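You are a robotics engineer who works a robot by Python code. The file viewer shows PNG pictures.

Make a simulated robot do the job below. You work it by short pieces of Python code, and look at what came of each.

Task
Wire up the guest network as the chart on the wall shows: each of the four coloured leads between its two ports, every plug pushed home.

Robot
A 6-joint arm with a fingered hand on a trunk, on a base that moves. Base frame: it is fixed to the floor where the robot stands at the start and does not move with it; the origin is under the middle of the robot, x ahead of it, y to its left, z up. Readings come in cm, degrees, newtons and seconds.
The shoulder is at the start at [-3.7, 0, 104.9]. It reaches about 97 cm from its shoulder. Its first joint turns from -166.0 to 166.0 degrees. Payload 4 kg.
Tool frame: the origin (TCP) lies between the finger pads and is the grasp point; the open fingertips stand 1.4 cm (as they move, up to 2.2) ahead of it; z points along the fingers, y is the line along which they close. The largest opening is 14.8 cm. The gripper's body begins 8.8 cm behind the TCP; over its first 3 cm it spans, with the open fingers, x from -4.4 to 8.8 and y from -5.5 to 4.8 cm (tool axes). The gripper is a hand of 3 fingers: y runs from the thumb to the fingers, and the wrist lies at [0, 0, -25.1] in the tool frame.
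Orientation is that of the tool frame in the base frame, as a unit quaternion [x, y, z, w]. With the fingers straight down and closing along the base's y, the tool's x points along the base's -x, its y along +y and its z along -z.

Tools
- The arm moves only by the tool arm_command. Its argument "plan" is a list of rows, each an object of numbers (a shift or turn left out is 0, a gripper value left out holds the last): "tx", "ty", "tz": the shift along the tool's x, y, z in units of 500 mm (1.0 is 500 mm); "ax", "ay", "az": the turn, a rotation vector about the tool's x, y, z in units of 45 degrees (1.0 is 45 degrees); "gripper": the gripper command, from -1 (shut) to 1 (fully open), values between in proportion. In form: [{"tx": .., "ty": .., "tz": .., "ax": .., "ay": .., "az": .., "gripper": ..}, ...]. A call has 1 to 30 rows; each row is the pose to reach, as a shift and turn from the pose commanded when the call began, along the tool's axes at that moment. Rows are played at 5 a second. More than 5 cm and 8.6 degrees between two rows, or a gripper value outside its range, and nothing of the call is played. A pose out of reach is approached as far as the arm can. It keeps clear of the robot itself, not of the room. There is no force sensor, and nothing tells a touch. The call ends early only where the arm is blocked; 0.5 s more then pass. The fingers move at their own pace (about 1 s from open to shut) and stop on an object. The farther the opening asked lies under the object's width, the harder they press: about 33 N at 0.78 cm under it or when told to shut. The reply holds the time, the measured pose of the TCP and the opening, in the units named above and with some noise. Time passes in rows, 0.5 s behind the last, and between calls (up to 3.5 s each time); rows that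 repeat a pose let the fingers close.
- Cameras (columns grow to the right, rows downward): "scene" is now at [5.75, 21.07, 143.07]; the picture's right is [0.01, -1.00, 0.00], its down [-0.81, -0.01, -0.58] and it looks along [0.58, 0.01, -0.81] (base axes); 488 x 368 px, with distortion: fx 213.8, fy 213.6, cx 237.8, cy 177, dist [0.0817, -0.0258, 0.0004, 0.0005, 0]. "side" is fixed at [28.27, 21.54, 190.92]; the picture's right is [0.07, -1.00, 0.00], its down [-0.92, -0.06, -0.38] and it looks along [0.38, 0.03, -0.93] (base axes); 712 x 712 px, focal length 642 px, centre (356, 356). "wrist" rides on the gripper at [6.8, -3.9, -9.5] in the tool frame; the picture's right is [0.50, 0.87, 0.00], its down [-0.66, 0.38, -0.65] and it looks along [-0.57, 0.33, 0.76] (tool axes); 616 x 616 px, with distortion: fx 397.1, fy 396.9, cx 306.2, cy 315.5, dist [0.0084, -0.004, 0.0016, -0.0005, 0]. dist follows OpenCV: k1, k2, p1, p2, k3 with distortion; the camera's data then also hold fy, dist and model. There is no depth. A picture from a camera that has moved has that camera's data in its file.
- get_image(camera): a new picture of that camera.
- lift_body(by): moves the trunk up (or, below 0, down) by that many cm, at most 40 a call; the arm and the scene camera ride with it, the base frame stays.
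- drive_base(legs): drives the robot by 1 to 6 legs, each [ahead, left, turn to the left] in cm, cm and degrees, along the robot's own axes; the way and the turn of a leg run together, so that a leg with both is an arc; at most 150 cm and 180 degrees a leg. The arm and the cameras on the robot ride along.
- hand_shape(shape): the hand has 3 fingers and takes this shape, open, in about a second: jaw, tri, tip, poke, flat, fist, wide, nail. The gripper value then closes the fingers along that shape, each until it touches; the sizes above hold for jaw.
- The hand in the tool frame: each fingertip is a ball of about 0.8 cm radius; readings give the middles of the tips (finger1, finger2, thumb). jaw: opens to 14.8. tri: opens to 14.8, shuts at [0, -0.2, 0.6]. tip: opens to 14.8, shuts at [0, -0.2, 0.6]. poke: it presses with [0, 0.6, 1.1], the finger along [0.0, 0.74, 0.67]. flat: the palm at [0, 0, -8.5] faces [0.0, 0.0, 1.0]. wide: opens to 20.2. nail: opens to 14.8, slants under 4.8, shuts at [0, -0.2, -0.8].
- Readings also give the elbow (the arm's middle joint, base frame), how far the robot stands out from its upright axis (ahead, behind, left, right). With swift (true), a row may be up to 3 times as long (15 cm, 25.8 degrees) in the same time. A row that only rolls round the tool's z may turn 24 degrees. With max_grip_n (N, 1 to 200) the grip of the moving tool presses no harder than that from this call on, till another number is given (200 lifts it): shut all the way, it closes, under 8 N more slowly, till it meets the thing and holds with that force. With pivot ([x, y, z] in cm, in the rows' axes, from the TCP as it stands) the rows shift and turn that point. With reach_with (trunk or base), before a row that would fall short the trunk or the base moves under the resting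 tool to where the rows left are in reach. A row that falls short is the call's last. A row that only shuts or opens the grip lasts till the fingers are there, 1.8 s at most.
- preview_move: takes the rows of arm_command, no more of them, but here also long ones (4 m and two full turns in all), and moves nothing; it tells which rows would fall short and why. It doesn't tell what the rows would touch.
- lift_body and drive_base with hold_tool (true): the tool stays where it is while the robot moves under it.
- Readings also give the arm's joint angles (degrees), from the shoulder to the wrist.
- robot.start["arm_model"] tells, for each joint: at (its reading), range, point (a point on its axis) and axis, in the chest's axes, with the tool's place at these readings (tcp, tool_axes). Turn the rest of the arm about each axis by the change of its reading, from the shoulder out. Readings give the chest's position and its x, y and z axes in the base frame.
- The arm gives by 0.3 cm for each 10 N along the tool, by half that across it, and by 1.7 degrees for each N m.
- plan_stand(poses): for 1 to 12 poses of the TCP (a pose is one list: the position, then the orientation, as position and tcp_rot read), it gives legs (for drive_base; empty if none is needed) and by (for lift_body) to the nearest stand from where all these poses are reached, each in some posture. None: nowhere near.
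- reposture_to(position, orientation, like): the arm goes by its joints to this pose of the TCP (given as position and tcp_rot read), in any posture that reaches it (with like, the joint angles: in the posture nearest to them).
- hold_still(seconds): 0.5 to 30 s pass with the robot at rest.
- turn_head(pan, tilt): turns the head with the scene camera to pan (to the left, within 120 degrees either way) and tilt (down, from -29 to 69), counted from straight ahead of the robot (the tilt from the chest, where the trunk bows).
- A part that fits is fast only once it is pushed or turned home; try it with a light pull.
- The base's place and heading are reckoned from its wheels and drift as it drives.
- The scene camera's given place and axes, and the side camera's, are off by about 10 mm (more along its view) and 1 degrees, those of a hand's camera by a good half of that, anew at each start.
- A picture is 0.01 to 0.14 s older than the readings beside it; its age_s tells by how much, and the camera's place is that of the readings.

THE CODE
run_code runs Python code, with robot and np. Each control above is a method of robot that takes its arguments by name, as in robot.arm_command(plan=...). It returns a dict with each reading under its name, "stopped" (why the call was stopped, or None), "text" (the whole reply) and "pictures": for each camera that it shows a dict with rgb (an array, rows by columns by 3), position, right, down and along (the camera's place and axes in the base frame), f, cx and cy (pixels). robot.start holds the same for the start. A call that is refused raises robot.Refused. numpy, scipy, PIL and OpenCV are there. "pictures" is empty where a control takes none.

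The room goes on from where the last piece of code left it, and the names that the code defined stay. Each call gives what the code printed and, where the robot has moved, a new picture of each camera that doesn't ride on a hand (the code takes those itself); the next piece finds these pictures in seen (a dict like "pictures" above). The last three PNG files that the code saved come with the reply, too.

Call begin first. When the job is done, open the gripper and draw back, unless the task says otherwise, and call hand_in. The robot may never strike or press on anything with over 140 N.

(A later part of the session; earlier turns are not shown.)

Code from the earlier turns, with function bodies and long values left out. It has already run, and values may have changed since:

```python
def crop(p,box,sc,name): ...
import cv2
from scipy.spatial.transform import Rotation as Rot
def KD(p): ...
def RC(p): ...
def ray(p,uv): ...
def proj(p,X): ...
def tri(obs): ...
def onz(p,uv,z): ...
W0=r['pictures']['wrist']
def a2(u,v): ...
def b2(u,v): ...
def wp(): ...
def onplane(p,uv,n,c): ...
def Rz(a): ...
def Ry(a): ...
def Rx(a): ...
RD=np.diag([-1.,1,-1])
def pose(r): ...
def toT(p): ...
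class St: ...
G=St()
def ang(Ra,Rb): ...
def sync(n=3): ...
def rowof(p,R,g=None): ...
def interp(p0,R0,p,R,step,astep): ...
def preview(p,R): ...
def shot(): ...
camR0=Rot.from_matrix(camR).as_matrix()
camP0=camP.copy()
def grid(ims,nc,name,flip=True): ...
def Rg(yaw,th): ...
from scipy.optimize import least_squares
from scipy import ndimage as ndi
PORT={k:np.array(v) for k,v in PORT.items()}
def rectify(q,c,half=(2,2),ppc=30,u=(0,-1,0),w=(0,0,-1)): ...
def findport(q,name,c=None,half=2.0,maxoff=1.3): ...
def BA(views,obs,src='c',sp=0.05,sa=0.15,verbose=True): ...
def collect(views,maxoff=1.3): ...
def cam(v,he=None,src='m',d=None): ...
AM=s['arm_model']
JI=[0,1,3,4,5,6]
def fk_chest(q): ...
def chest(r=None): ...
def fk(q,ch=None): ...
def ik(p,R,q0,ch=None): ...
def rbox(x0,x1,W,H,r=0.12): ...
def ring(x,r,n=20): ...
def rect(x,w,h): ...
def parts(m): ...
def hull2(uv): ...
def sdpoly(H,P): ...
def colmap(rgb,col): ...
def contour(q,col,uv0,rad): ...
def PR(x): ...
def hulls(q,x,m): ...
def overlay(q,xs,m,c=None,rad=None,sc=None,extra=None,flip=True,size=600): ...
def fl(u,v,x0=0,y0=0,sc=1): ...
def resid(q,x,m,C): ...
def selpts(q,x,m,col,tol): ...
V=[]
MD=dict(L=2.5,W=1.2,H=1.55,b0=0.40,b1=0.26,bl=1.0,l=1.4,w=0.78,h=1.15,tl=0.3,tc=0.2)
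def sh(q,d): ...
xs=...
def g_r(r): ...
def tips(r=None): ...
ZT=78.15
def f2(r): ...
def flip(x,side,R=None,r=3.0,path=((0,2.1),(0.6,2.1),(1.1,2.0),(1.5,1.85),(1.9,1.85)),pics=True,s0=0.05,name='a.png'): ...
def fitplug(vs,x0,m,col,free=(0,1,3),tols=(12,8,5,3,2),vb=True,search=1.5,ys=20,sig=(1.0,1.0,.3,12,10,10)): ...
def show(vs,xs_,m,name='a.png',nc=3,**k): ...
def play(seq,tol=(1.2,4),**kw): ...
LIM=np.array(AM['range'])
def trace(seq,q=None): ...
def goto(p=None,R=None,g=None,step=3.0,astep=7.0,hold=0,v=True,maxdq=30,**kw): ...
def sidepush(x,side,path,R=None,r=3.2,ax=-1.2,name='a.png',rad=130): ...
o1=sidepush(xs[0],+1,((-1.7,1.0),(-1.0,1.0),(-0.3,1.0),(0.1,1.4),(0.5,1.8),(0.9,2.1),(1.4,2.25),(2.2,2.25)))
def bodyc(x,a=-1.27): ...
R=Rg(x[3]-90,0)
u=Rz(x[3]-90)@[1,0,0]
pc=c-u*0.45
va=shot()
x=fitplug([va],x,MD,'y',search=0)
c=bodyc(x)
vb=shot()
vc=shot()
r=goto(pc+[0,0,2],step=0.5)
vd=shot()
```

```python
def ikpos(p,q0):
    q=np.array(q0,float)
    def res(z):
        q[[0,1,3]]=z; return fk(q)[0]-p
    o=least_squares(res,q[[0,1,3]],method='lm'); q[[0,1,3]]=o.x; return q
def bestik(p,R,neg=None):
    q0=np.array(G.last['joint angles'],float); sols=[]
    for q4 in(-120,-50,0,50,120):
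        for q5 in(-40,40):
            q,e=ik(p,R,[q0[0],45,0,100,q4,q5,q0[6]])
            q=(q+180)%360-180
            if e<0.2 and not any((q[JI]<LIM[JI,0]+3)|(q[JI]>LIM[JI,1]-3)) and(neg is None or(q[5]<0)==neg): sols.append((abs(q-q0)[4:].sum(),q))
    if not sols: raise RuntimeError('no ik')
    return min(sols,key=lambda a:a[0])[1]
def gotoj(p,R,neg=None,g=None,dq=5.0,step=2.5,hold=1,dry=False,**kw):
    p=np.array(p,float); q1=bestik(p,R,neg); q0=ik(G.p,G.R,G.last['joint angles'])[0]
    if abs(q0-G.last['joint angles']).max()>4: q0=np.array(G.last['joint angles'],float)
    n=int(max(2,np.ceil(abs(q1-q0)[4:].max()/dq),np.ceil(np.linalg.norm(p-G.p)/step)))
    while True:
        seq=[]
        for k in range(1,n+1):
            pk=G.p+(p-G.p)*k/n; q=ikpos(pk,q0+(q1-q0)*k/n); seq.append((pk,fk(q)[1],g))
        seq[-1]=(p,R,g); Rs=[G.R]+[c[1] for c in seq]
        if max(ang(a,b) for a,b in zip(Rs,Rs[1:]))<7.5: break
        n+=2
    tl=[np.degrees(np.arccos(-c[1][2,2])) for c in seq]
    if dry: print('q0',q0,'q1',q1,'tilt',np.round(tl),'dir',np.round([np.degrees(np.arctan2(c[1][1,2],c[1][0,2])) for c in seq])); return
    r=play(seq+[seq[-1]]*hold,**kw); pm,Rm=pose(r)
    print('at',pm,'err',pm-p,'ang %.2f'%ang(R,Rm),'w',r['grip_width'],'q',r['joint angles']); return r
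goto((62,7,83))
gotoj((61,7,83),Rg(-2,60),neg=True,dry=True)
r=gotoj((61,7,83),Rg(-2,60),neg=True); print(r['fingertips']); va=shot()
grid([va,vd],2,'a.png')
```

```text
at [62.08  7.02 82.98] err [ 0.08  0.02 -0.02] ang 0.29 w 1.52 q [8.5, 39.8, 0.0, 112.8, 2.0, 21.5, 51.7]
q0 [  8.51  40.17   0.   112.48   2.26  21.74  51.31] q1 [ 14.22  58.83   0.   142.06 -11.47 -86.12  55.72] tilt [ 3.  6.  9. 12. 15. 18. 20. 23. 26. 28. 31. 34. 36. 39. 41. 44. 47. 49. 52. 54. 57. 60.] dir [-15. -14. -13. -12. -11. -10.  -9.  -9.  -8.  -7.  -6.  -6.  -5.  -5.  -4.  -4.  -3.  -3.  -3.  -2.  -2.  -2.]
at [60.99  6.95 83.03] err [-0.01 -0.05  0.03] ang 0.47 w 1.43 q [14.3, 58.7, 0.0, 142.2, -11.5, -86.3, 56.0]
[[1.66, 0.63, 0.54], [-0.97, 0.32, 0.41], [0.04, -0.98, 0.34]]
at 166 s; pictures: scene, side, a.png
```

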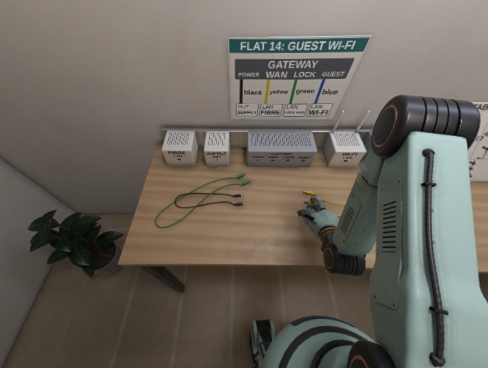

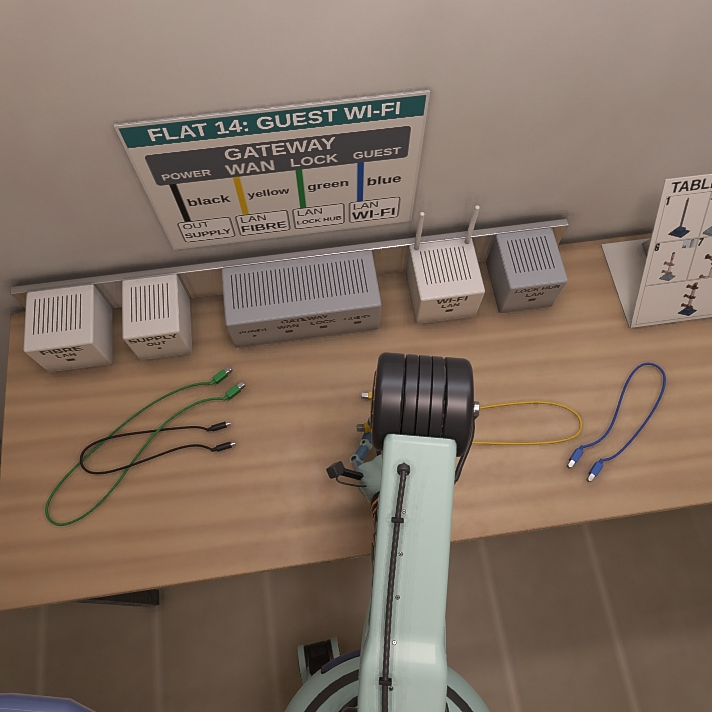

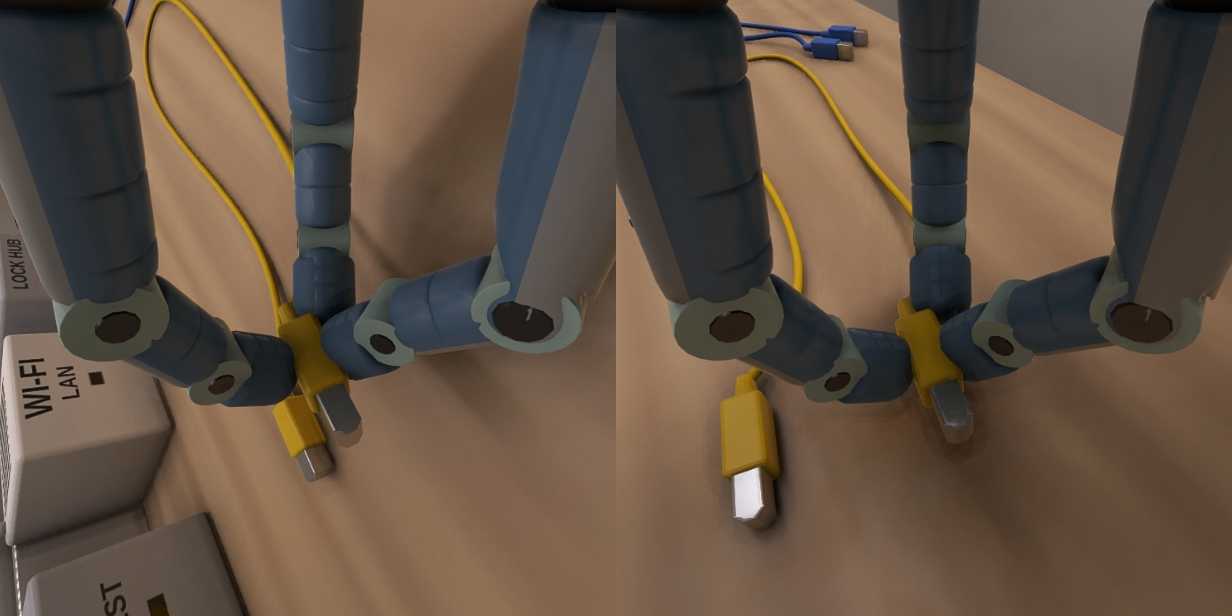

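```python
goto((62,7,80.5),step=0.6); vs=[shot()]
goto(g=g_r(1.9),hold=2); vs.append(shot())
goto(g=g_r(2.5),hold=2); vs.append(shot())
goto((61,7,82),step=0.5); goto((61,7,85),g=g_r(4)); vs.append(shot())
grid([overlay(cam(v),x,None,c=(62.5,7,79),size=600,rad=150) for v in vs],2,'a.png',False)
```

```text
at [62.04  7.1  80.55] err [0.04 0.1  0.05] ang 0.27 w 1.43 q [13.5, 62.5, 0.0, 138.2, -10.8, -86.1, 56.3]
at [62.04  7.09 80.57] err [0.04 0.09 0.07] ang 0.36 w 2.15 q [13.5, 62.4, 0.0, 138.2, -10.8, -86.1, 56.3]
at [62.04  7.09 80.57] err [0.04 0.09 0.07] ang 0.36 w 3.42 q [13.5, 62.4, 0.0, 138.2, -10.8, -86.1, 56.3]
at [61.16  7.05 82.08] err [0.16 0.05 0.08] ang 0.36 w 3.42 q [14.1, 60.4, 0.0, 141.2, -11.4, -87.0, 55.9]
at [61.04  6.98 85.14] err [ 0.04 -0.02  0.14] ang 0.24 w 6.28 q [14.3, 54.7, 0.0, 144.5, -11.6, -84.6, 56.3]
at 171 s; pictures: scene, side, a.png
```

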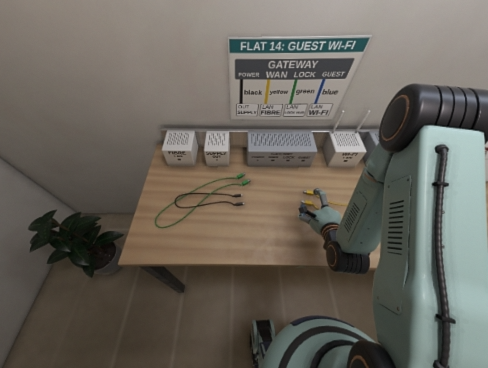

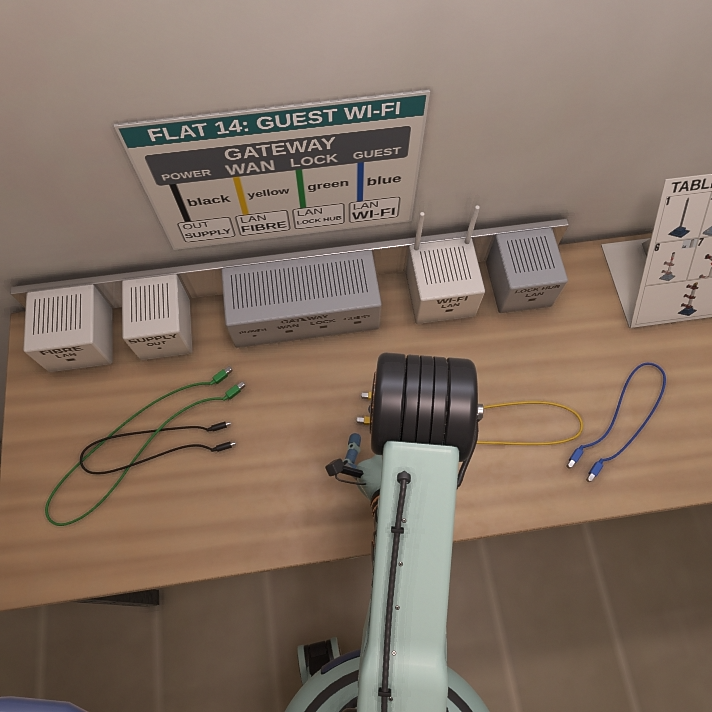

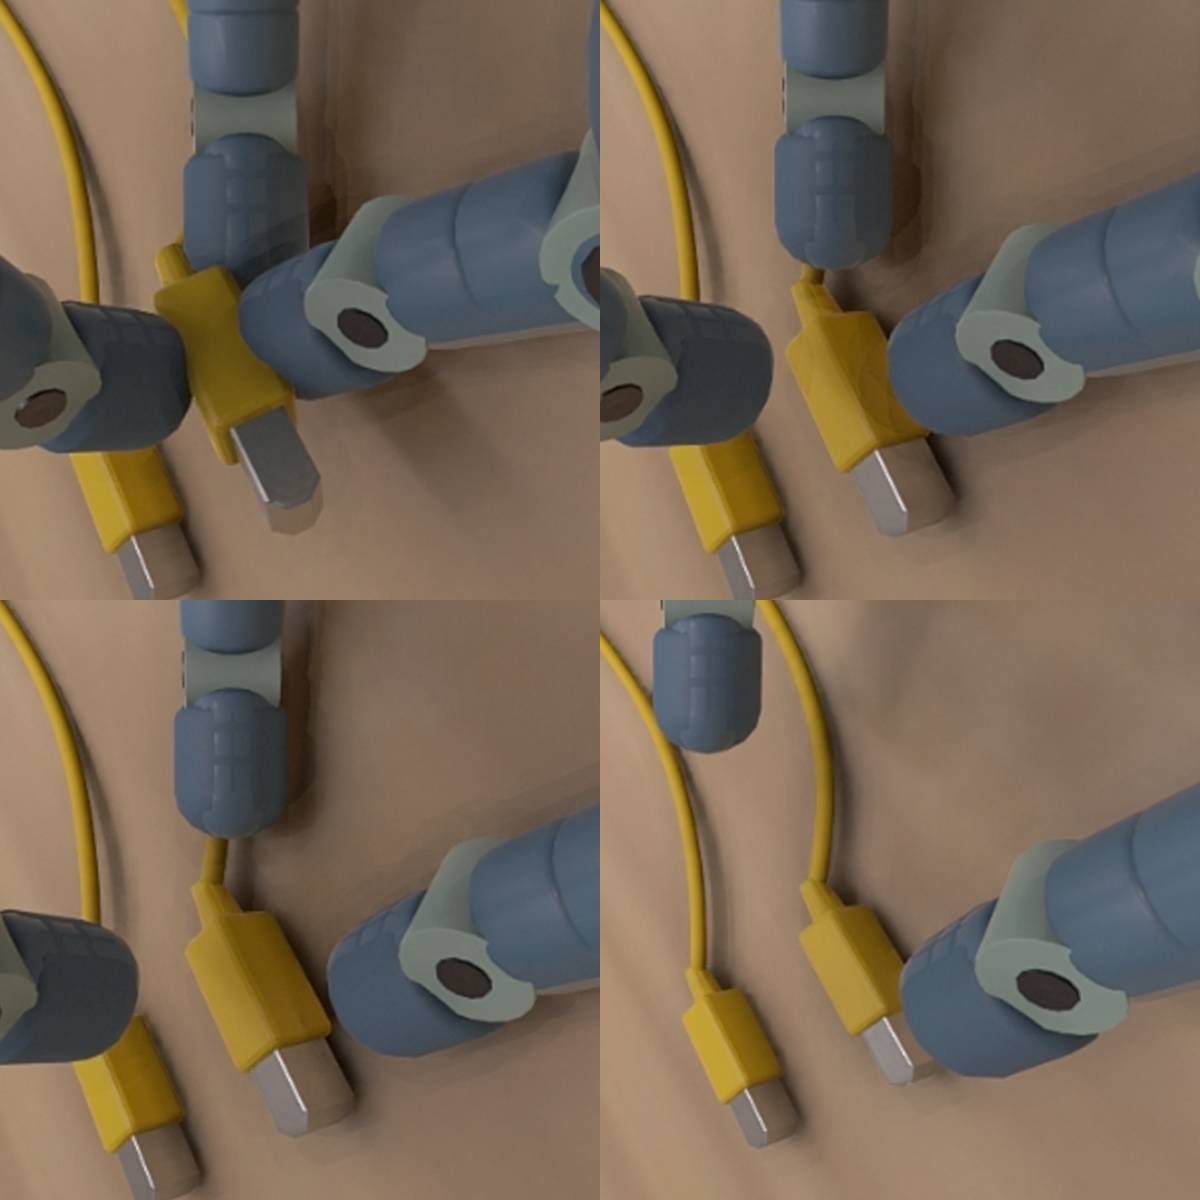

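```python
gotoj((66,6,86),Rg(78,50),neg=True,dry=True)
gotoj((66,6,86),Rg(78,50),neg=True,g=g_r(5)); va=shot()
goto((69,4,83),hold=1); vb=shot()
xs[1]=fitplug([va,vb],xs[1],MD,'y',search=0)
xs[0]=fitplug([vs[-1],va],[64.8,7.9,ZT+.73,82,0,0],MD,'y',search=1.0,ys=8)
show([va,vb],xs,MD,nc=2); grid([va,vb],2,'b.png')
```

```text
q0 [ 14.33  55.02   0.   144.27 -11.59 -84.55  56.  ] q1 [  29.79   53.95    0.     95.07 -122.18  -63.83   86.74] tilt [60. 61. 61. 62. 63. 64. 65. 66. 67. 68. 68. 69. 69. 69. 68. 67. 66. 64. 62. 59. 56. 53. 50.] dir [ 1.  4.  7. 10. 13. 16. 19. 22. 25. 29. 32. 36. 39. 43. 47. 50. 54. 58. 62. 66. 70. 74. 78.]
at [66.1   5.94 86.1 ] err [ 0.1  -0.06  0.1 ] ang 0.34 w 8.33 q [29.9, 53.6, 0.0, 95.4, -122.0, -63.7, 86.5]
at [69.06  4.14 83.13] err [0.06 0.14 0.13] ang 0.11 w 8.33 q [29.9, 60.7, 0.0, 84.4, -123.8, -66.1, 90.3]
fit [69.52  6.81 78.9  76.44  0.    0.  ] rms 1.10 n 323
fit [64.74  8.35 78.88 77.15  0.    0.  ] rms 0.95 n 341
at 177 s; pictures: scene, side, a.png, b.png
```

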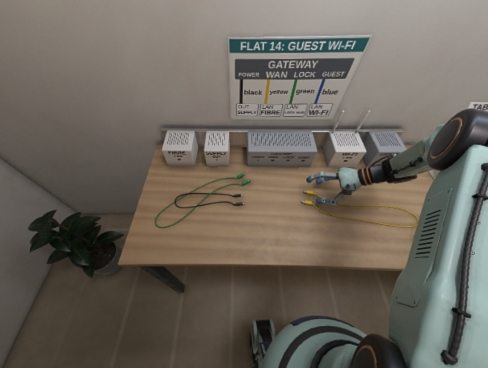

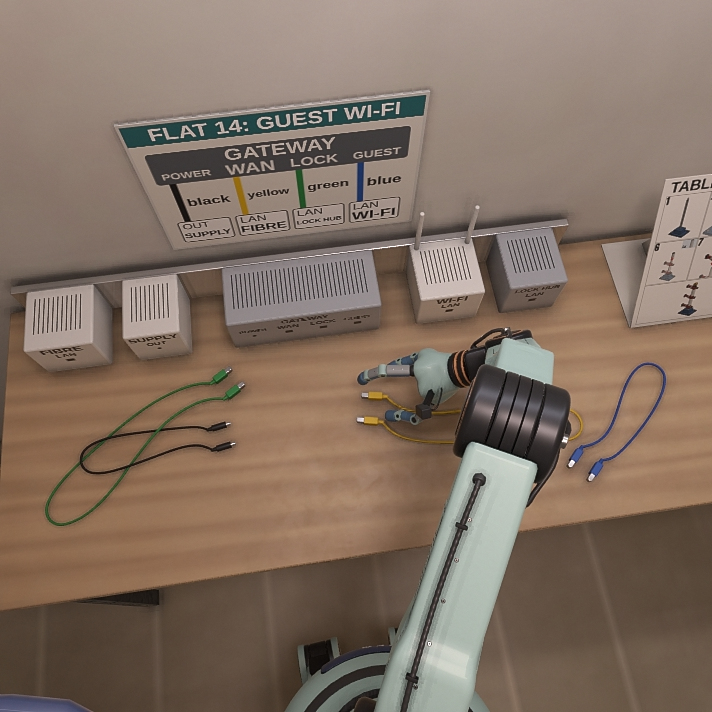

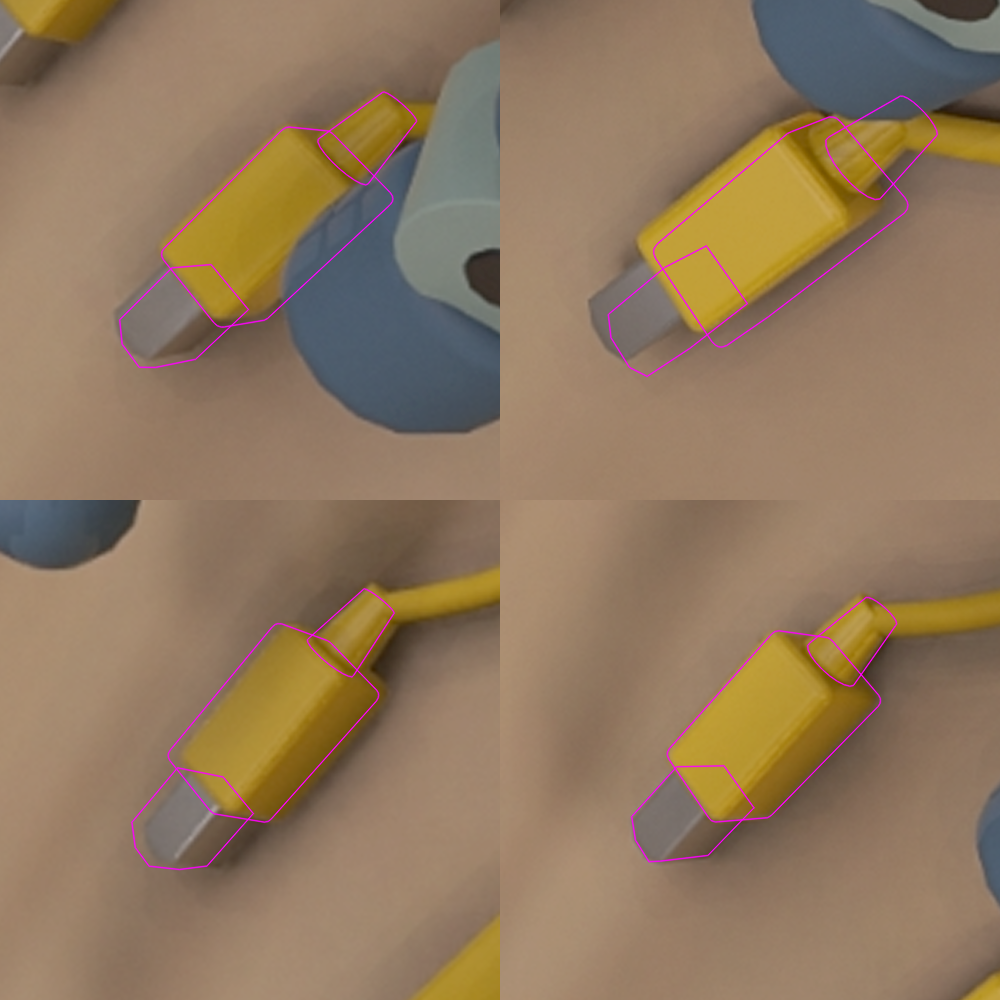

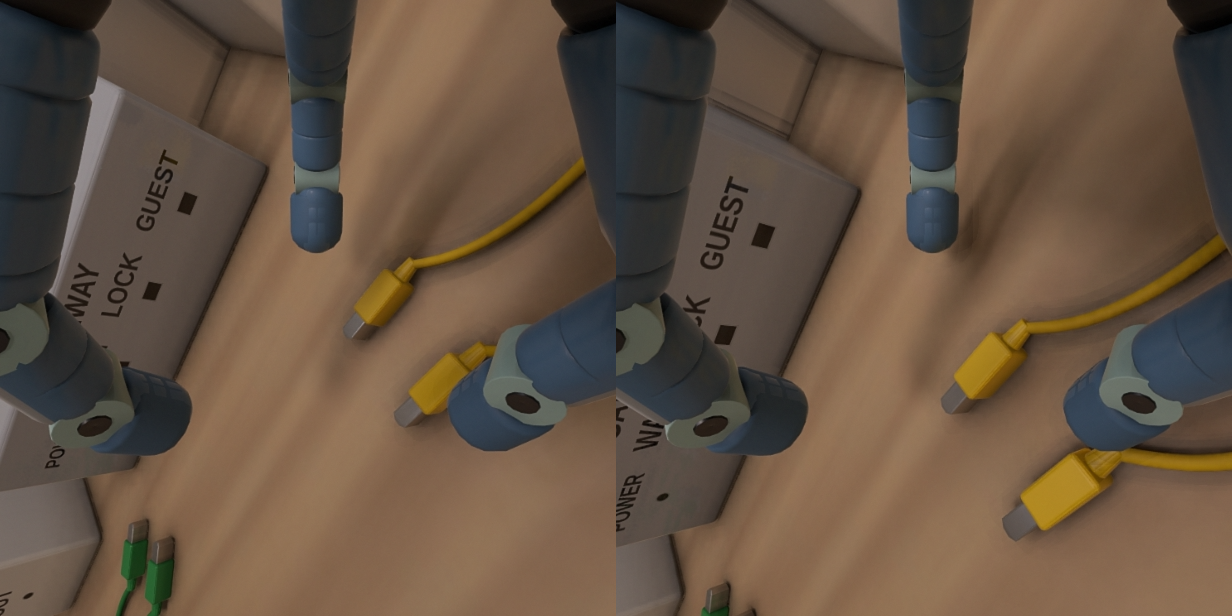

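```python
CV=list(V)+[va,vb]
goto((69,6,87),g=g_r(4))
for p,R in [((72,10,87),Rg(50,52)),((74,14,87),Rg(20,55)),((75,12,85),Rg(0,50)),((75,20,85),Rg(0,50)),((73,17,88),Rg(0,68)),((72,24,88),Rg(-25,55)),((73,22,88),Rg(0,55)@Rz(-35)),((73,16,88),Rg(0,55)@Rz(-80)),((73,16,88),Rg(0,55)@Rz(30)),((75,4,86),Rg(0,52)),((75,-8,86),Rg(0,52))]:
    goto(p,R,hold=2); CV.append(shot())
obs=collect(CV,0.8); print([(i,k) for i,k,_ in obs])
he,P,D=BA(CV,obs,'m',0.07,0.12)
grid([cv2.resize(v['rgb'],(400,400)) for v in CV[8:]],4,'a.png')
```

```text
at [68.96  6.01 87.01] err [-0.04  0.01  0.01] ang 0.21 w 6.74 q [28.4, 54.6, 0.0, 89.6, -123.0, -65.7, 91.5]
at [71.97  9.99 87.1 ] err [-0.03 -0.01  0.1 ] ang 0.24 w 6.41 q [23.6, 48.7, 0.0, 108.3, -87.8, -51.5, 82.8]
at [73.94 13.95 87.22] err [-0.06 -0.05  0.22] ang 0.35 w 6.41 q [10.2, 46.0, 0.0, 123.5, -33.1, -51.6, 64.3]
at [74.99 12.02 85.16] err [-0.01  0.02  0.16] ang 0.44 w 6.41 q [2.7, 46.7, 0.0, 122.4, -3.7, -45.1, 60.9]
at [74.99 19.88 85.26] err [-0.01 -0.12  0.26] ang 0.35 w 6.41 q [-8.5, 46.6, 0.0, 121.9, 9.6, -44.7, 57.7]
at [72.94 16.82 88.26] err [-0.06 -0.18  0.26] ang 0.30 w 6.4 q [-4.7, 51.7, 0.0, 130.0, 4.2, -75.6, 60.2]
at [72.02 24.12 88.29] err [0.02 0.12 0.29] ang 0.28 w 6.4 q [-26.7, 45.8, 0.0, 119.5, 57.8, -51.6, 48.8]
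at [72.87 22.06 88.15] err [-0.13  0.06  0.15] ang 0.29 w 6.4 q [-12.5, 43.9, 0.0, 127.7, 13.6, -52.9, 22.6]
at [72.79 16.06 88.03] err [-0.21  0.06  0.03] ang 0.15 w 6.4 q [-3.2, 43.5, 0.0, 129.1, 3.2, -53.3, -20.5]
at [72.96 16.06 88.03] err [-0.04  0.06  0.03] ang 0.28 w 6.4 q [-3.3, 43.5, 0.0, 129.1, 3.4, -53.5, 89.5]
at [74.93  4.1  86.08] err [-0.07  0.1   0.08] ang 0.31 w 6.4 q [14.2, 46.5, 0.0, 121.3, -17.5, -46.1, 64.5]
at [75.05 -7.87 86.08] err [0.05 0.13 0.08] ang 0.40 w 6.4 q [29.0, 49.0, 0.0, 112.4, -38.3, -42.4, 73.7]
[(0, 'guest'), (0, 'wan'), (0, 'power'), (1, 'lock'), (1, 'wan'), (2, 'wifi'), (2, 'guest'), (2, 'lock'), (3, 'guest'), (6, 'guest'), (6, 'lock'), (6, 'supply'), (7, 'guest'), (7, 'power'), (8, 'guest'), (8, 'wan'), (9, 'wifi'), (9, 'guest'), (9, 'lock'), (9, 'wan'), (10, 'wifi'), (10, 'lock'), (11, 'guest'), (11, 'lock'), (11, 'wan'), (12, 'wifi'), (12, 'guest'), (12, 'lock'), (12, 'wan'), (13, 'lock'), (13, 'wan'), (13, 'power'), (14, 'lock'), (14, 'wan'), (14, 'power'), (15, 'wifi'), (15, 'guest'), (15, 'lock'), (15, 'wan'), (15, 'power'), (16, 'lock'), (16, 'wan'), (17, 'wifi'), (17, 'guest'), (18, 'wifi')]
m cost 15.64407422870131 n 45 he [-0.26  0.41  0.09 -0.59 -0.51  0.  ] sd [0.06 0.04 0.08 0.1  0.13 0.11] rms px 0.03910536174891511 D rms [0.05 0.05 0.05 0.04 0.03 0.03]
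   guest [82.57  6.67 82.8 ] [0.05 0.04 0.06] 11
   lock [82.69 13.04 82.8 ] [0.05 0.04 0.06] 11
   power [82.95 25.78 82.8 ] [0.07 0.06 0.06] 5
   supply [83.24 43.19 82.83] [1.5  2.49 0.76] 1
   wan [82.81 19.41 82.8 ] [0.05 0.05 0.06] 10
   wifi [ 82.23 -10.62  82.81] [0.07 0.07 0.07] 7
at 197 s; pictures: scene, side, a.png
```

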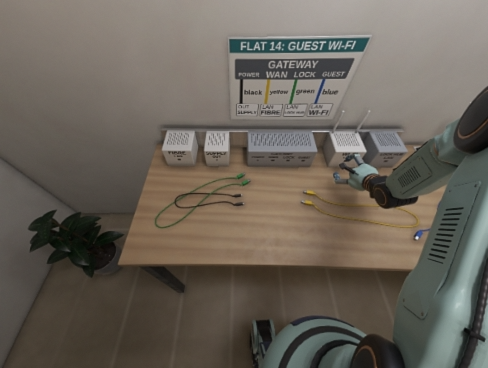

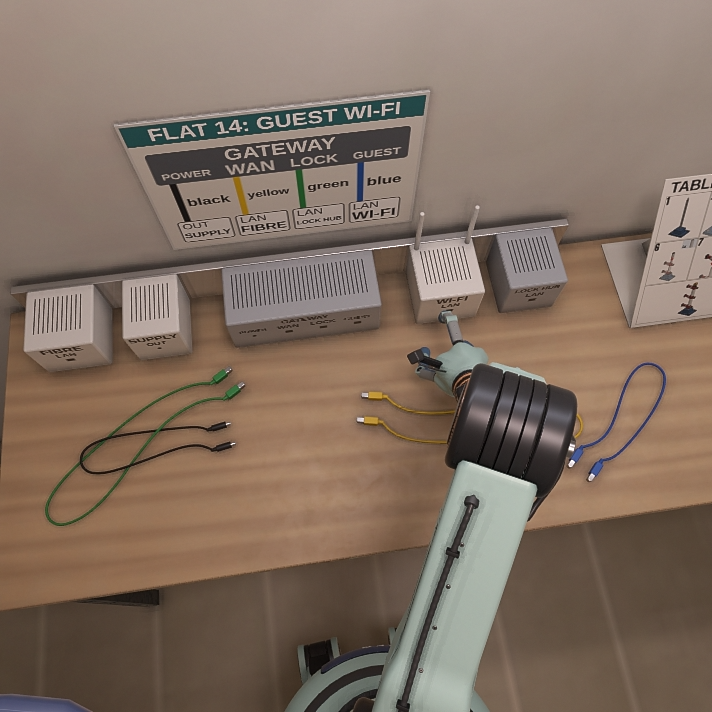

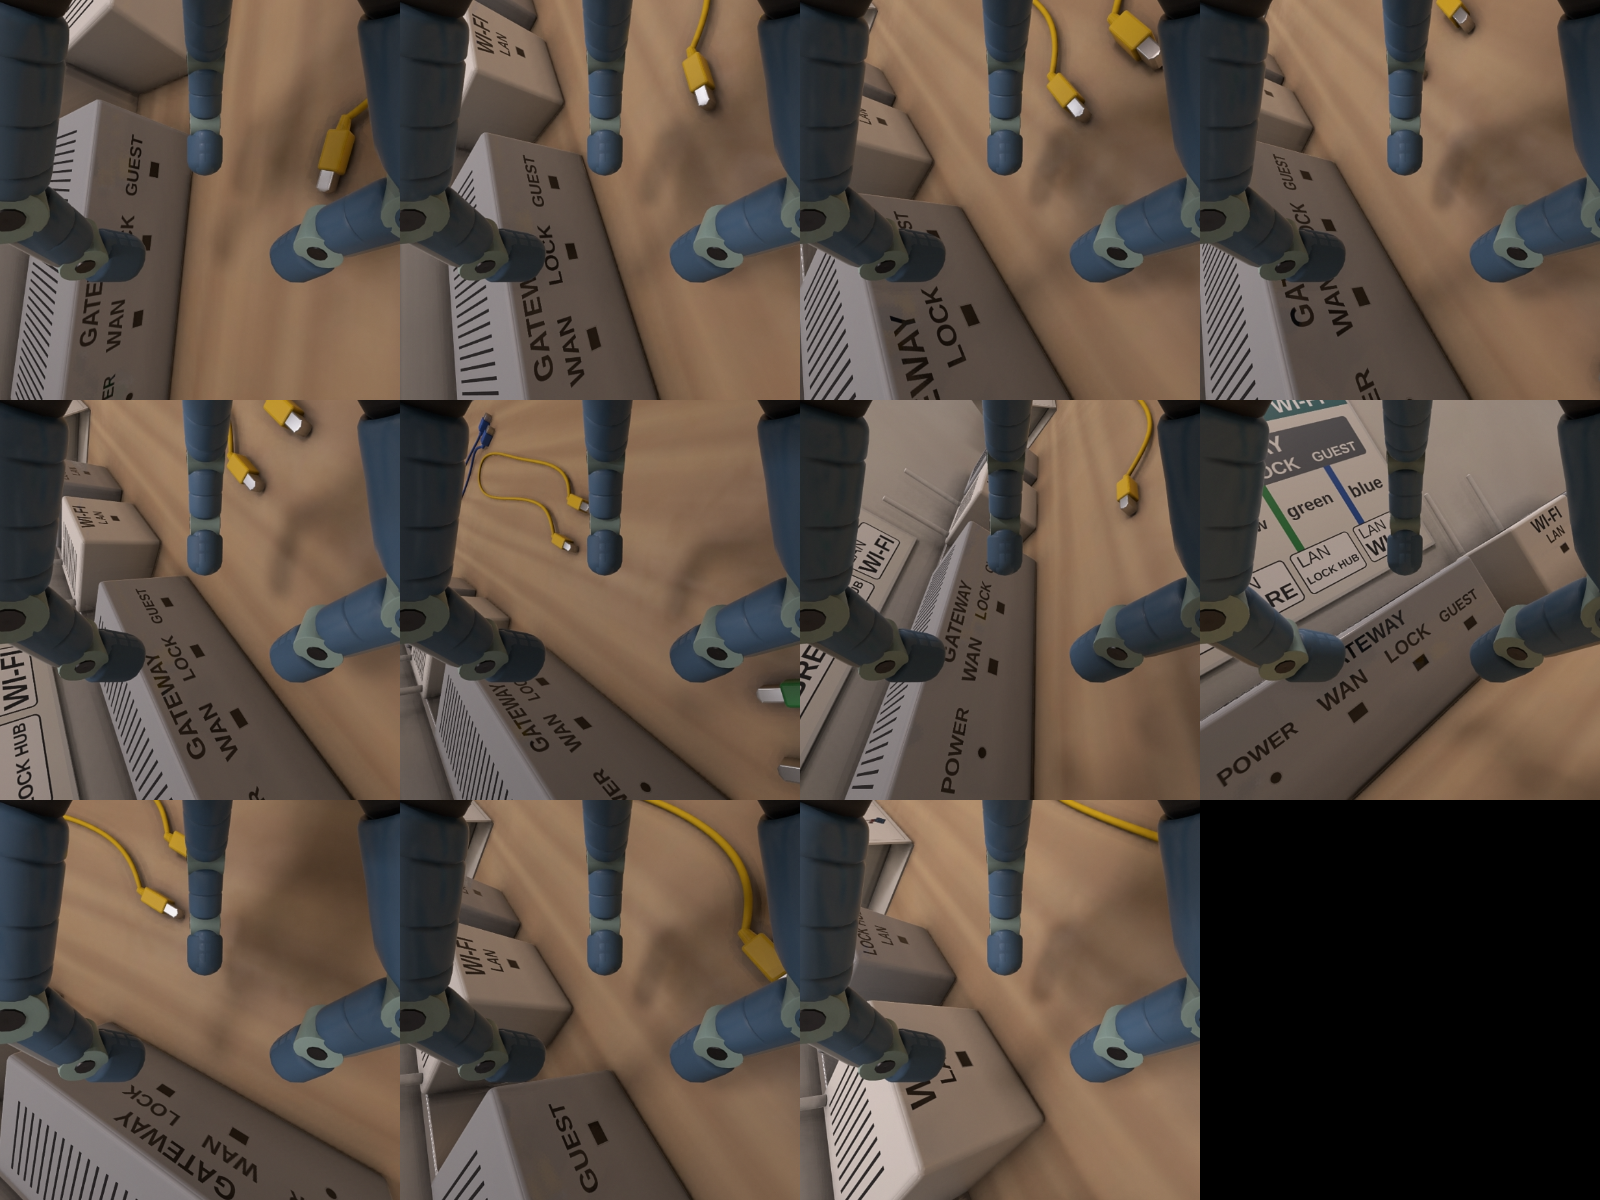

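```python
HE=he; dP=P['wan']-PORT['wan']
for k in PORT: PORT[k]=P[k] if k in('guest','lock','wan','power','wifi') else PORT[k]+dP
PYAW=-np.degrees(np.arctan2(PORT['power'][0]-PORT['wifi'][0],PORT['power'][1]-PORT['wifi'][1])); print(PYAW)
PORT['hub']=PORT['wifi']+Rz(PYAW)@[0,-16.3,0]
xs[1]=fitplug([CV[i] for i in(0,1,3,4,5,6,7,8,9,10)],xs[1],MD,'y',free=(0,1,2,3),search=0)
def midside(r): return (np.array([-0.866*r,0.5*r,0.56])+np.array([0,-r,0.56]))/2
def cpose(x,th,r,h,ax):
    R=Rg(x[3],th); c=x[:3]+Rz(x[3])@[ax,0,0]; c[2]=ZT+h
    return c-R@midside(r),R
goto((70,3,86),Rg(40,50))
x=xs[1]; p,R=cpose(x,50,2.4,0.95,-2.3)
goto(p+[0,0,3],R,g=g_r(2.4),hold=2); va=shot()
goto(p,step=0.7,hold=1); vb=shot(); print(tips())
x=fitplug([va,vb],x,MD,'y',search=0)
grid([overlay(cam(v),x,MD,size=600,rad=150) for v in (va,vb)],2,'a.png',False)
```

```text
-1.1348487764464974
fit [69.38  6.89 78.71 78.81  0.    0.  ] rms 0.99 n 1378
at [69.85  2.99 86.01] err [-0.15 -0.01  0.01] ang 0.31 w 6.4 q [30.5, 48.7, 0.0, 111.4, -83.0, -49.5, 79.8]
at [68.85  4.89 83.48] err [-0.15 -0.08  0.1 ] ang 0.46 w 3.24 q [29.2, 59.9, 0.0, 85.6, -123.5, -65.8, 89.5]
at [69.06  5.02 80.42] err [0.06 0.05 0.04] ang 0.46 w 3.24 q [29.0, 63.9, 0.0, 83.2, -122.7, -64.8, 88.2]
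[[69.4   6.87 81.95]
 [71.01  4.32 79.24]
 [66.98  5.07 79.04]]
fit [69.36  6.85 78.71 78.36  0.    0.  ] rms 0.92 n 408
at 202 s; pictures: scene, side, a.png
```

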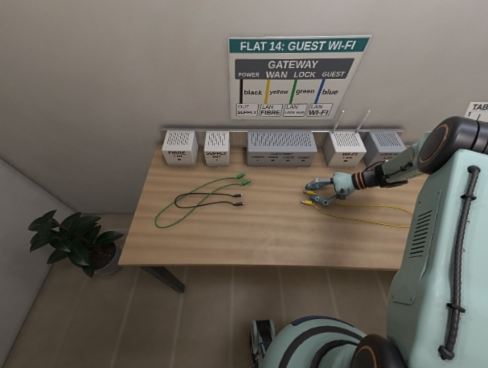

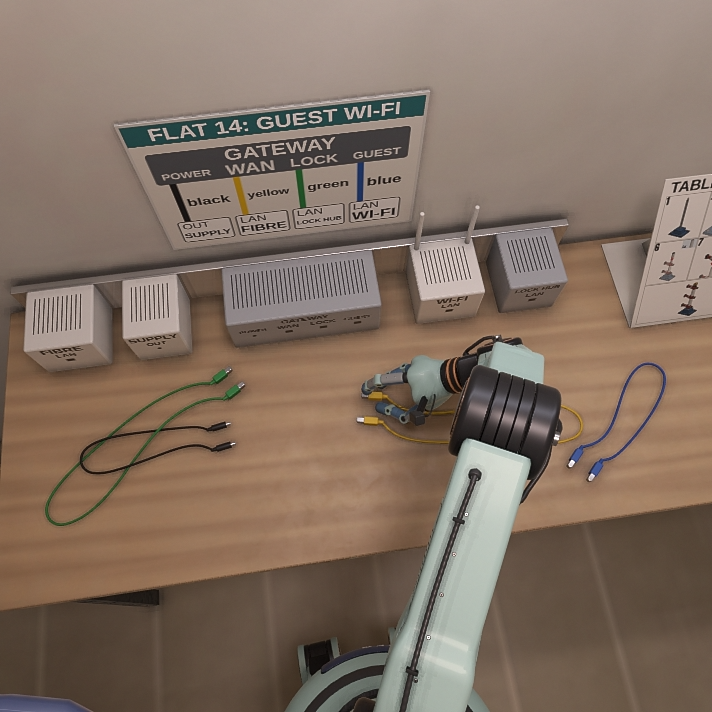

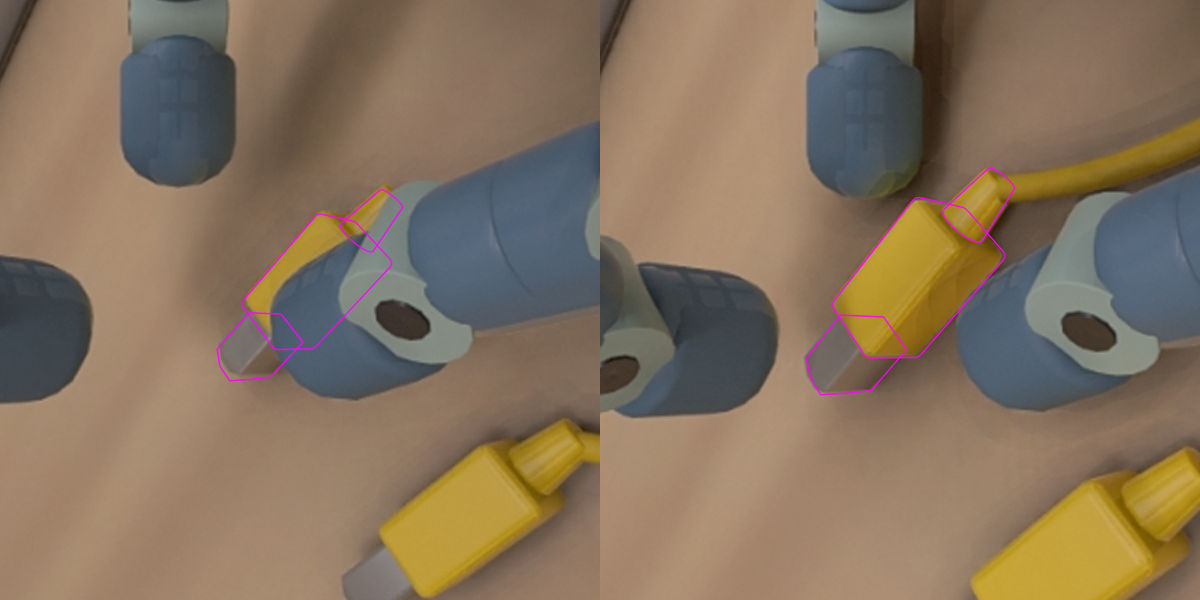

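```python
vs=[]
def prt(x):
    return (tips()-x[:3])@PR(x)
for rc,rp in((1.9,1.9),(1.5,1.55),(1.15,1.45)):
    p,R=cpose(x,50,rp,0.85,-1.9)
    r=goto(p,R,g=g_r(rc),hold=2,max_grip_n=20,v=False); print(rc,r['grip_width'],np.array(r['fingertips']).ravel(),'\n',prt(x).ravel()); vs.append(shot())
r=goto(G.p+[0,0,1],step=0.3,v=False); print(r['grip_width'],np.array(r['fingertips']).ravel()); vs.append(shot())
r=goto(G.p+[0,0,3],step=0.8,v=False); print(r['grip_width'],np.array(r['fingertips']).ravel()); vs.append(shot())
robot.hold_still(seconds=3); vs.append(shot())
def tcam(v=None,rgb=None):
    q={k:W0[k] for k in('f','fy','cx','cy','dist')}; Rc=Rot.from_rotvec(np.radians(HE[3:])).as_matrix()@camR0
    q.update(position=camP0+HE[:3],right=Rc[:,0],down=Rc[:,1],along=Rc[:,2],rgb=v['rgb']); return q
def handcrop(v,size=500,rad=130): return overlay(tcam(v),np.zeros(6),None,c=(0.3,0.2,1.2),size=size,rad=rad)
grid([handcrop(v) for v in vs],3,'a.png',False)
```

```text
1.9 2.25 [ 1.69  0.91  0.61 -1.68  1.02  0.58  0.04 -1.88  0.63] 
 [-0.16 -0.11  2.72 -2.02 -1.9   0.56 -1.95  1.47  0.53]
1.5 1.83 [ 0.41  0.19 -0.02 -1.03  0.78  0.47  0.06 -1.32  0.42] 
 [-1.61  0.01  1.76 -1.85 -1.23  0.72 -1.95  1.13  0.65]
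1.15 1.77 [ 0.26  0.26  0.07 -0.94  0.7   0.47  0.06 -1.32  0.42] 
 [-1.6  -0.13  1.66 -1.82 -1.12  0.78 -1.94  1.13  0.69]
1.74 [ 0.18  0.06 -0.06 -1.08  0.76  0.38 -0.02 -1.3   0.41]
1.74 [ 0.12  0.18  0.01 -1.06  0.68  0.36 -0.02 -1.3   0.41]
at 210 s; pictures: scene, side, a.png
```

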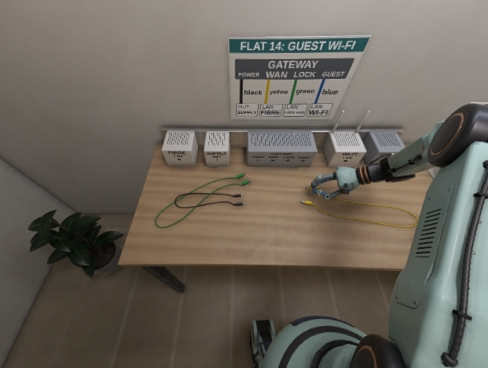

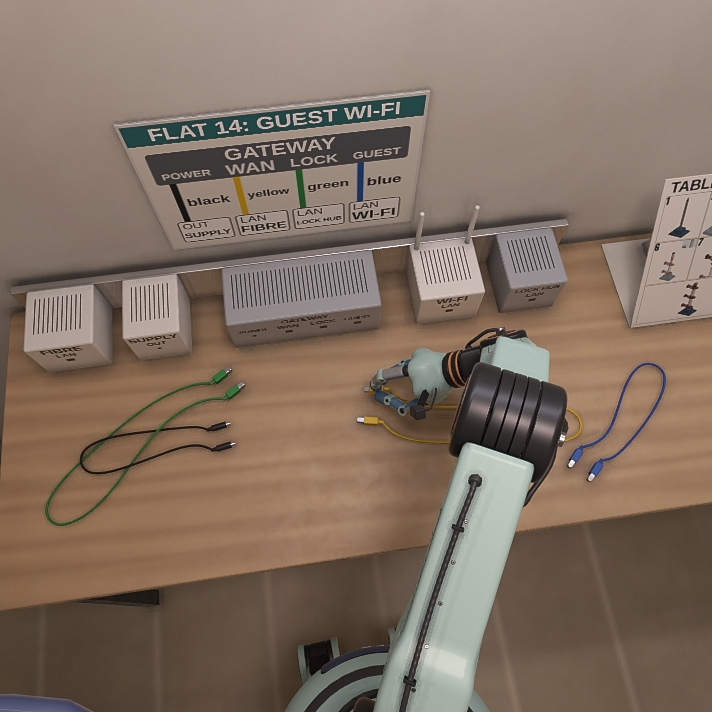

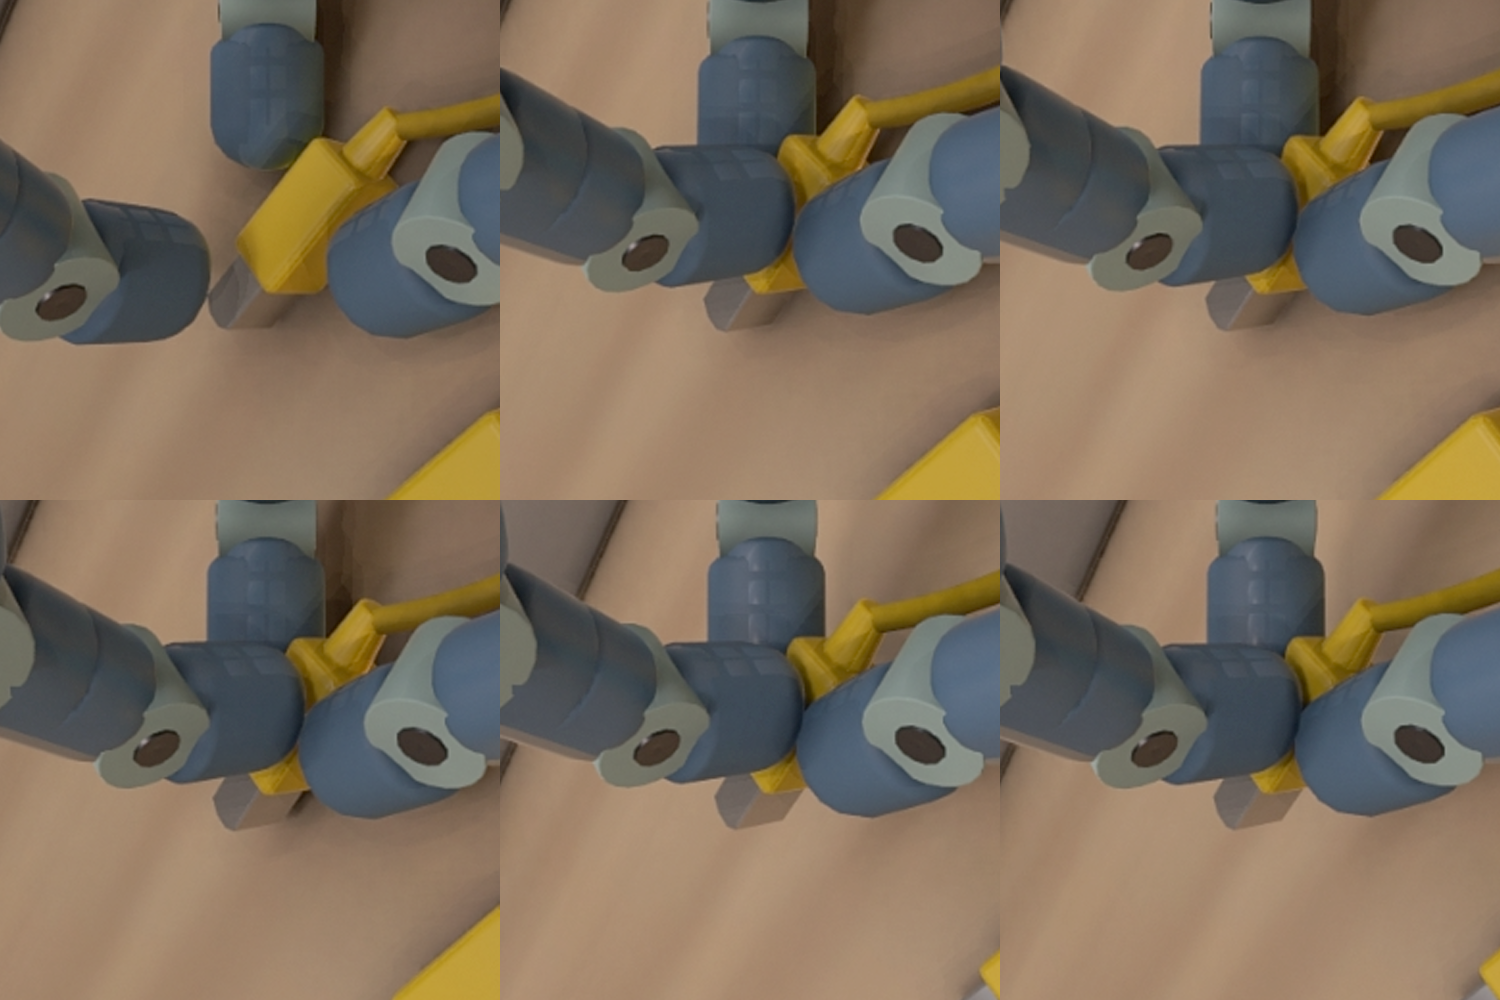

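```python
def tox(p,R):
    e=Rot.from_matrix(R).as_euler('ZYX',degrees=True); return np.r_[p,e[0],-e[1],e[2]]
# hand frame H: the tool frame turned so that x is the plug's nominal axis and z is up
def hcam(v,th=50):
    q=tcam(v); R=Rg(0,th)
    for k in('position','right','down','along'): q[k]=R@q[k]
    return q
def inhand(x,v,th=50):
    Rh=v['Rt']@Rg(0,th).T; return tox(Rh.T@(x[:3]-v['pt']),Rh.T@PR(x))
for v in vs[:3]: print(inhand(x,v),v['pt']-v['pc'])
xh0=inhand(x,vs[2])
def notfinger(q,C,col):
    f=q['rgb'].astype(float); m=(f[...,2]>f[...,0]*0.86)
    if col=='b': m&=colmap(q['rgb'],'b')<-0.0
    m=ndi.binary_opening(m,iterations=2); m=ndi.binary_dilation(m,iterations=3)
    return C[~m[np.round(C[:,1]).astype(int),np.round(C[:,0]).astype(int)]]
_selpts=selpts
def selpts(q,x,m,col,tol):
    C=_selpts(q,x,m,col,tol)
    return notfinger(q,C,col) if len(C) and col in'yg' else C
q=hcam(vs[-1]); xh=fitplug([q],xh0,MD,'y',free=range(6),search=0,tols=(8,5,3,2),sig=(.15,.05,.15,2,5,2))
grid([overlay(hcam(vs[2]),xh0,MD,size=750),overlay(q,xh,MD,size=750)],2,'a.png',False)
```

```text
[ 1.56  0.01 -1.44  0.01 -0.14  0.26] [0.04 0.15 0.06]
[ 1.63  0.03 -1.29 -0.01 -0.29  0.27] [0.07 0.19 0.04]
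[ 1.61  0.03 -1.32 -0.01 -0.35  0.28] [0.07 0.23 0.11]
fit [ 1.53  0.04 -1.23  0.8  -7.49  0.33] rms 0.36 n 61
at 210 s; pictures: a.png
```

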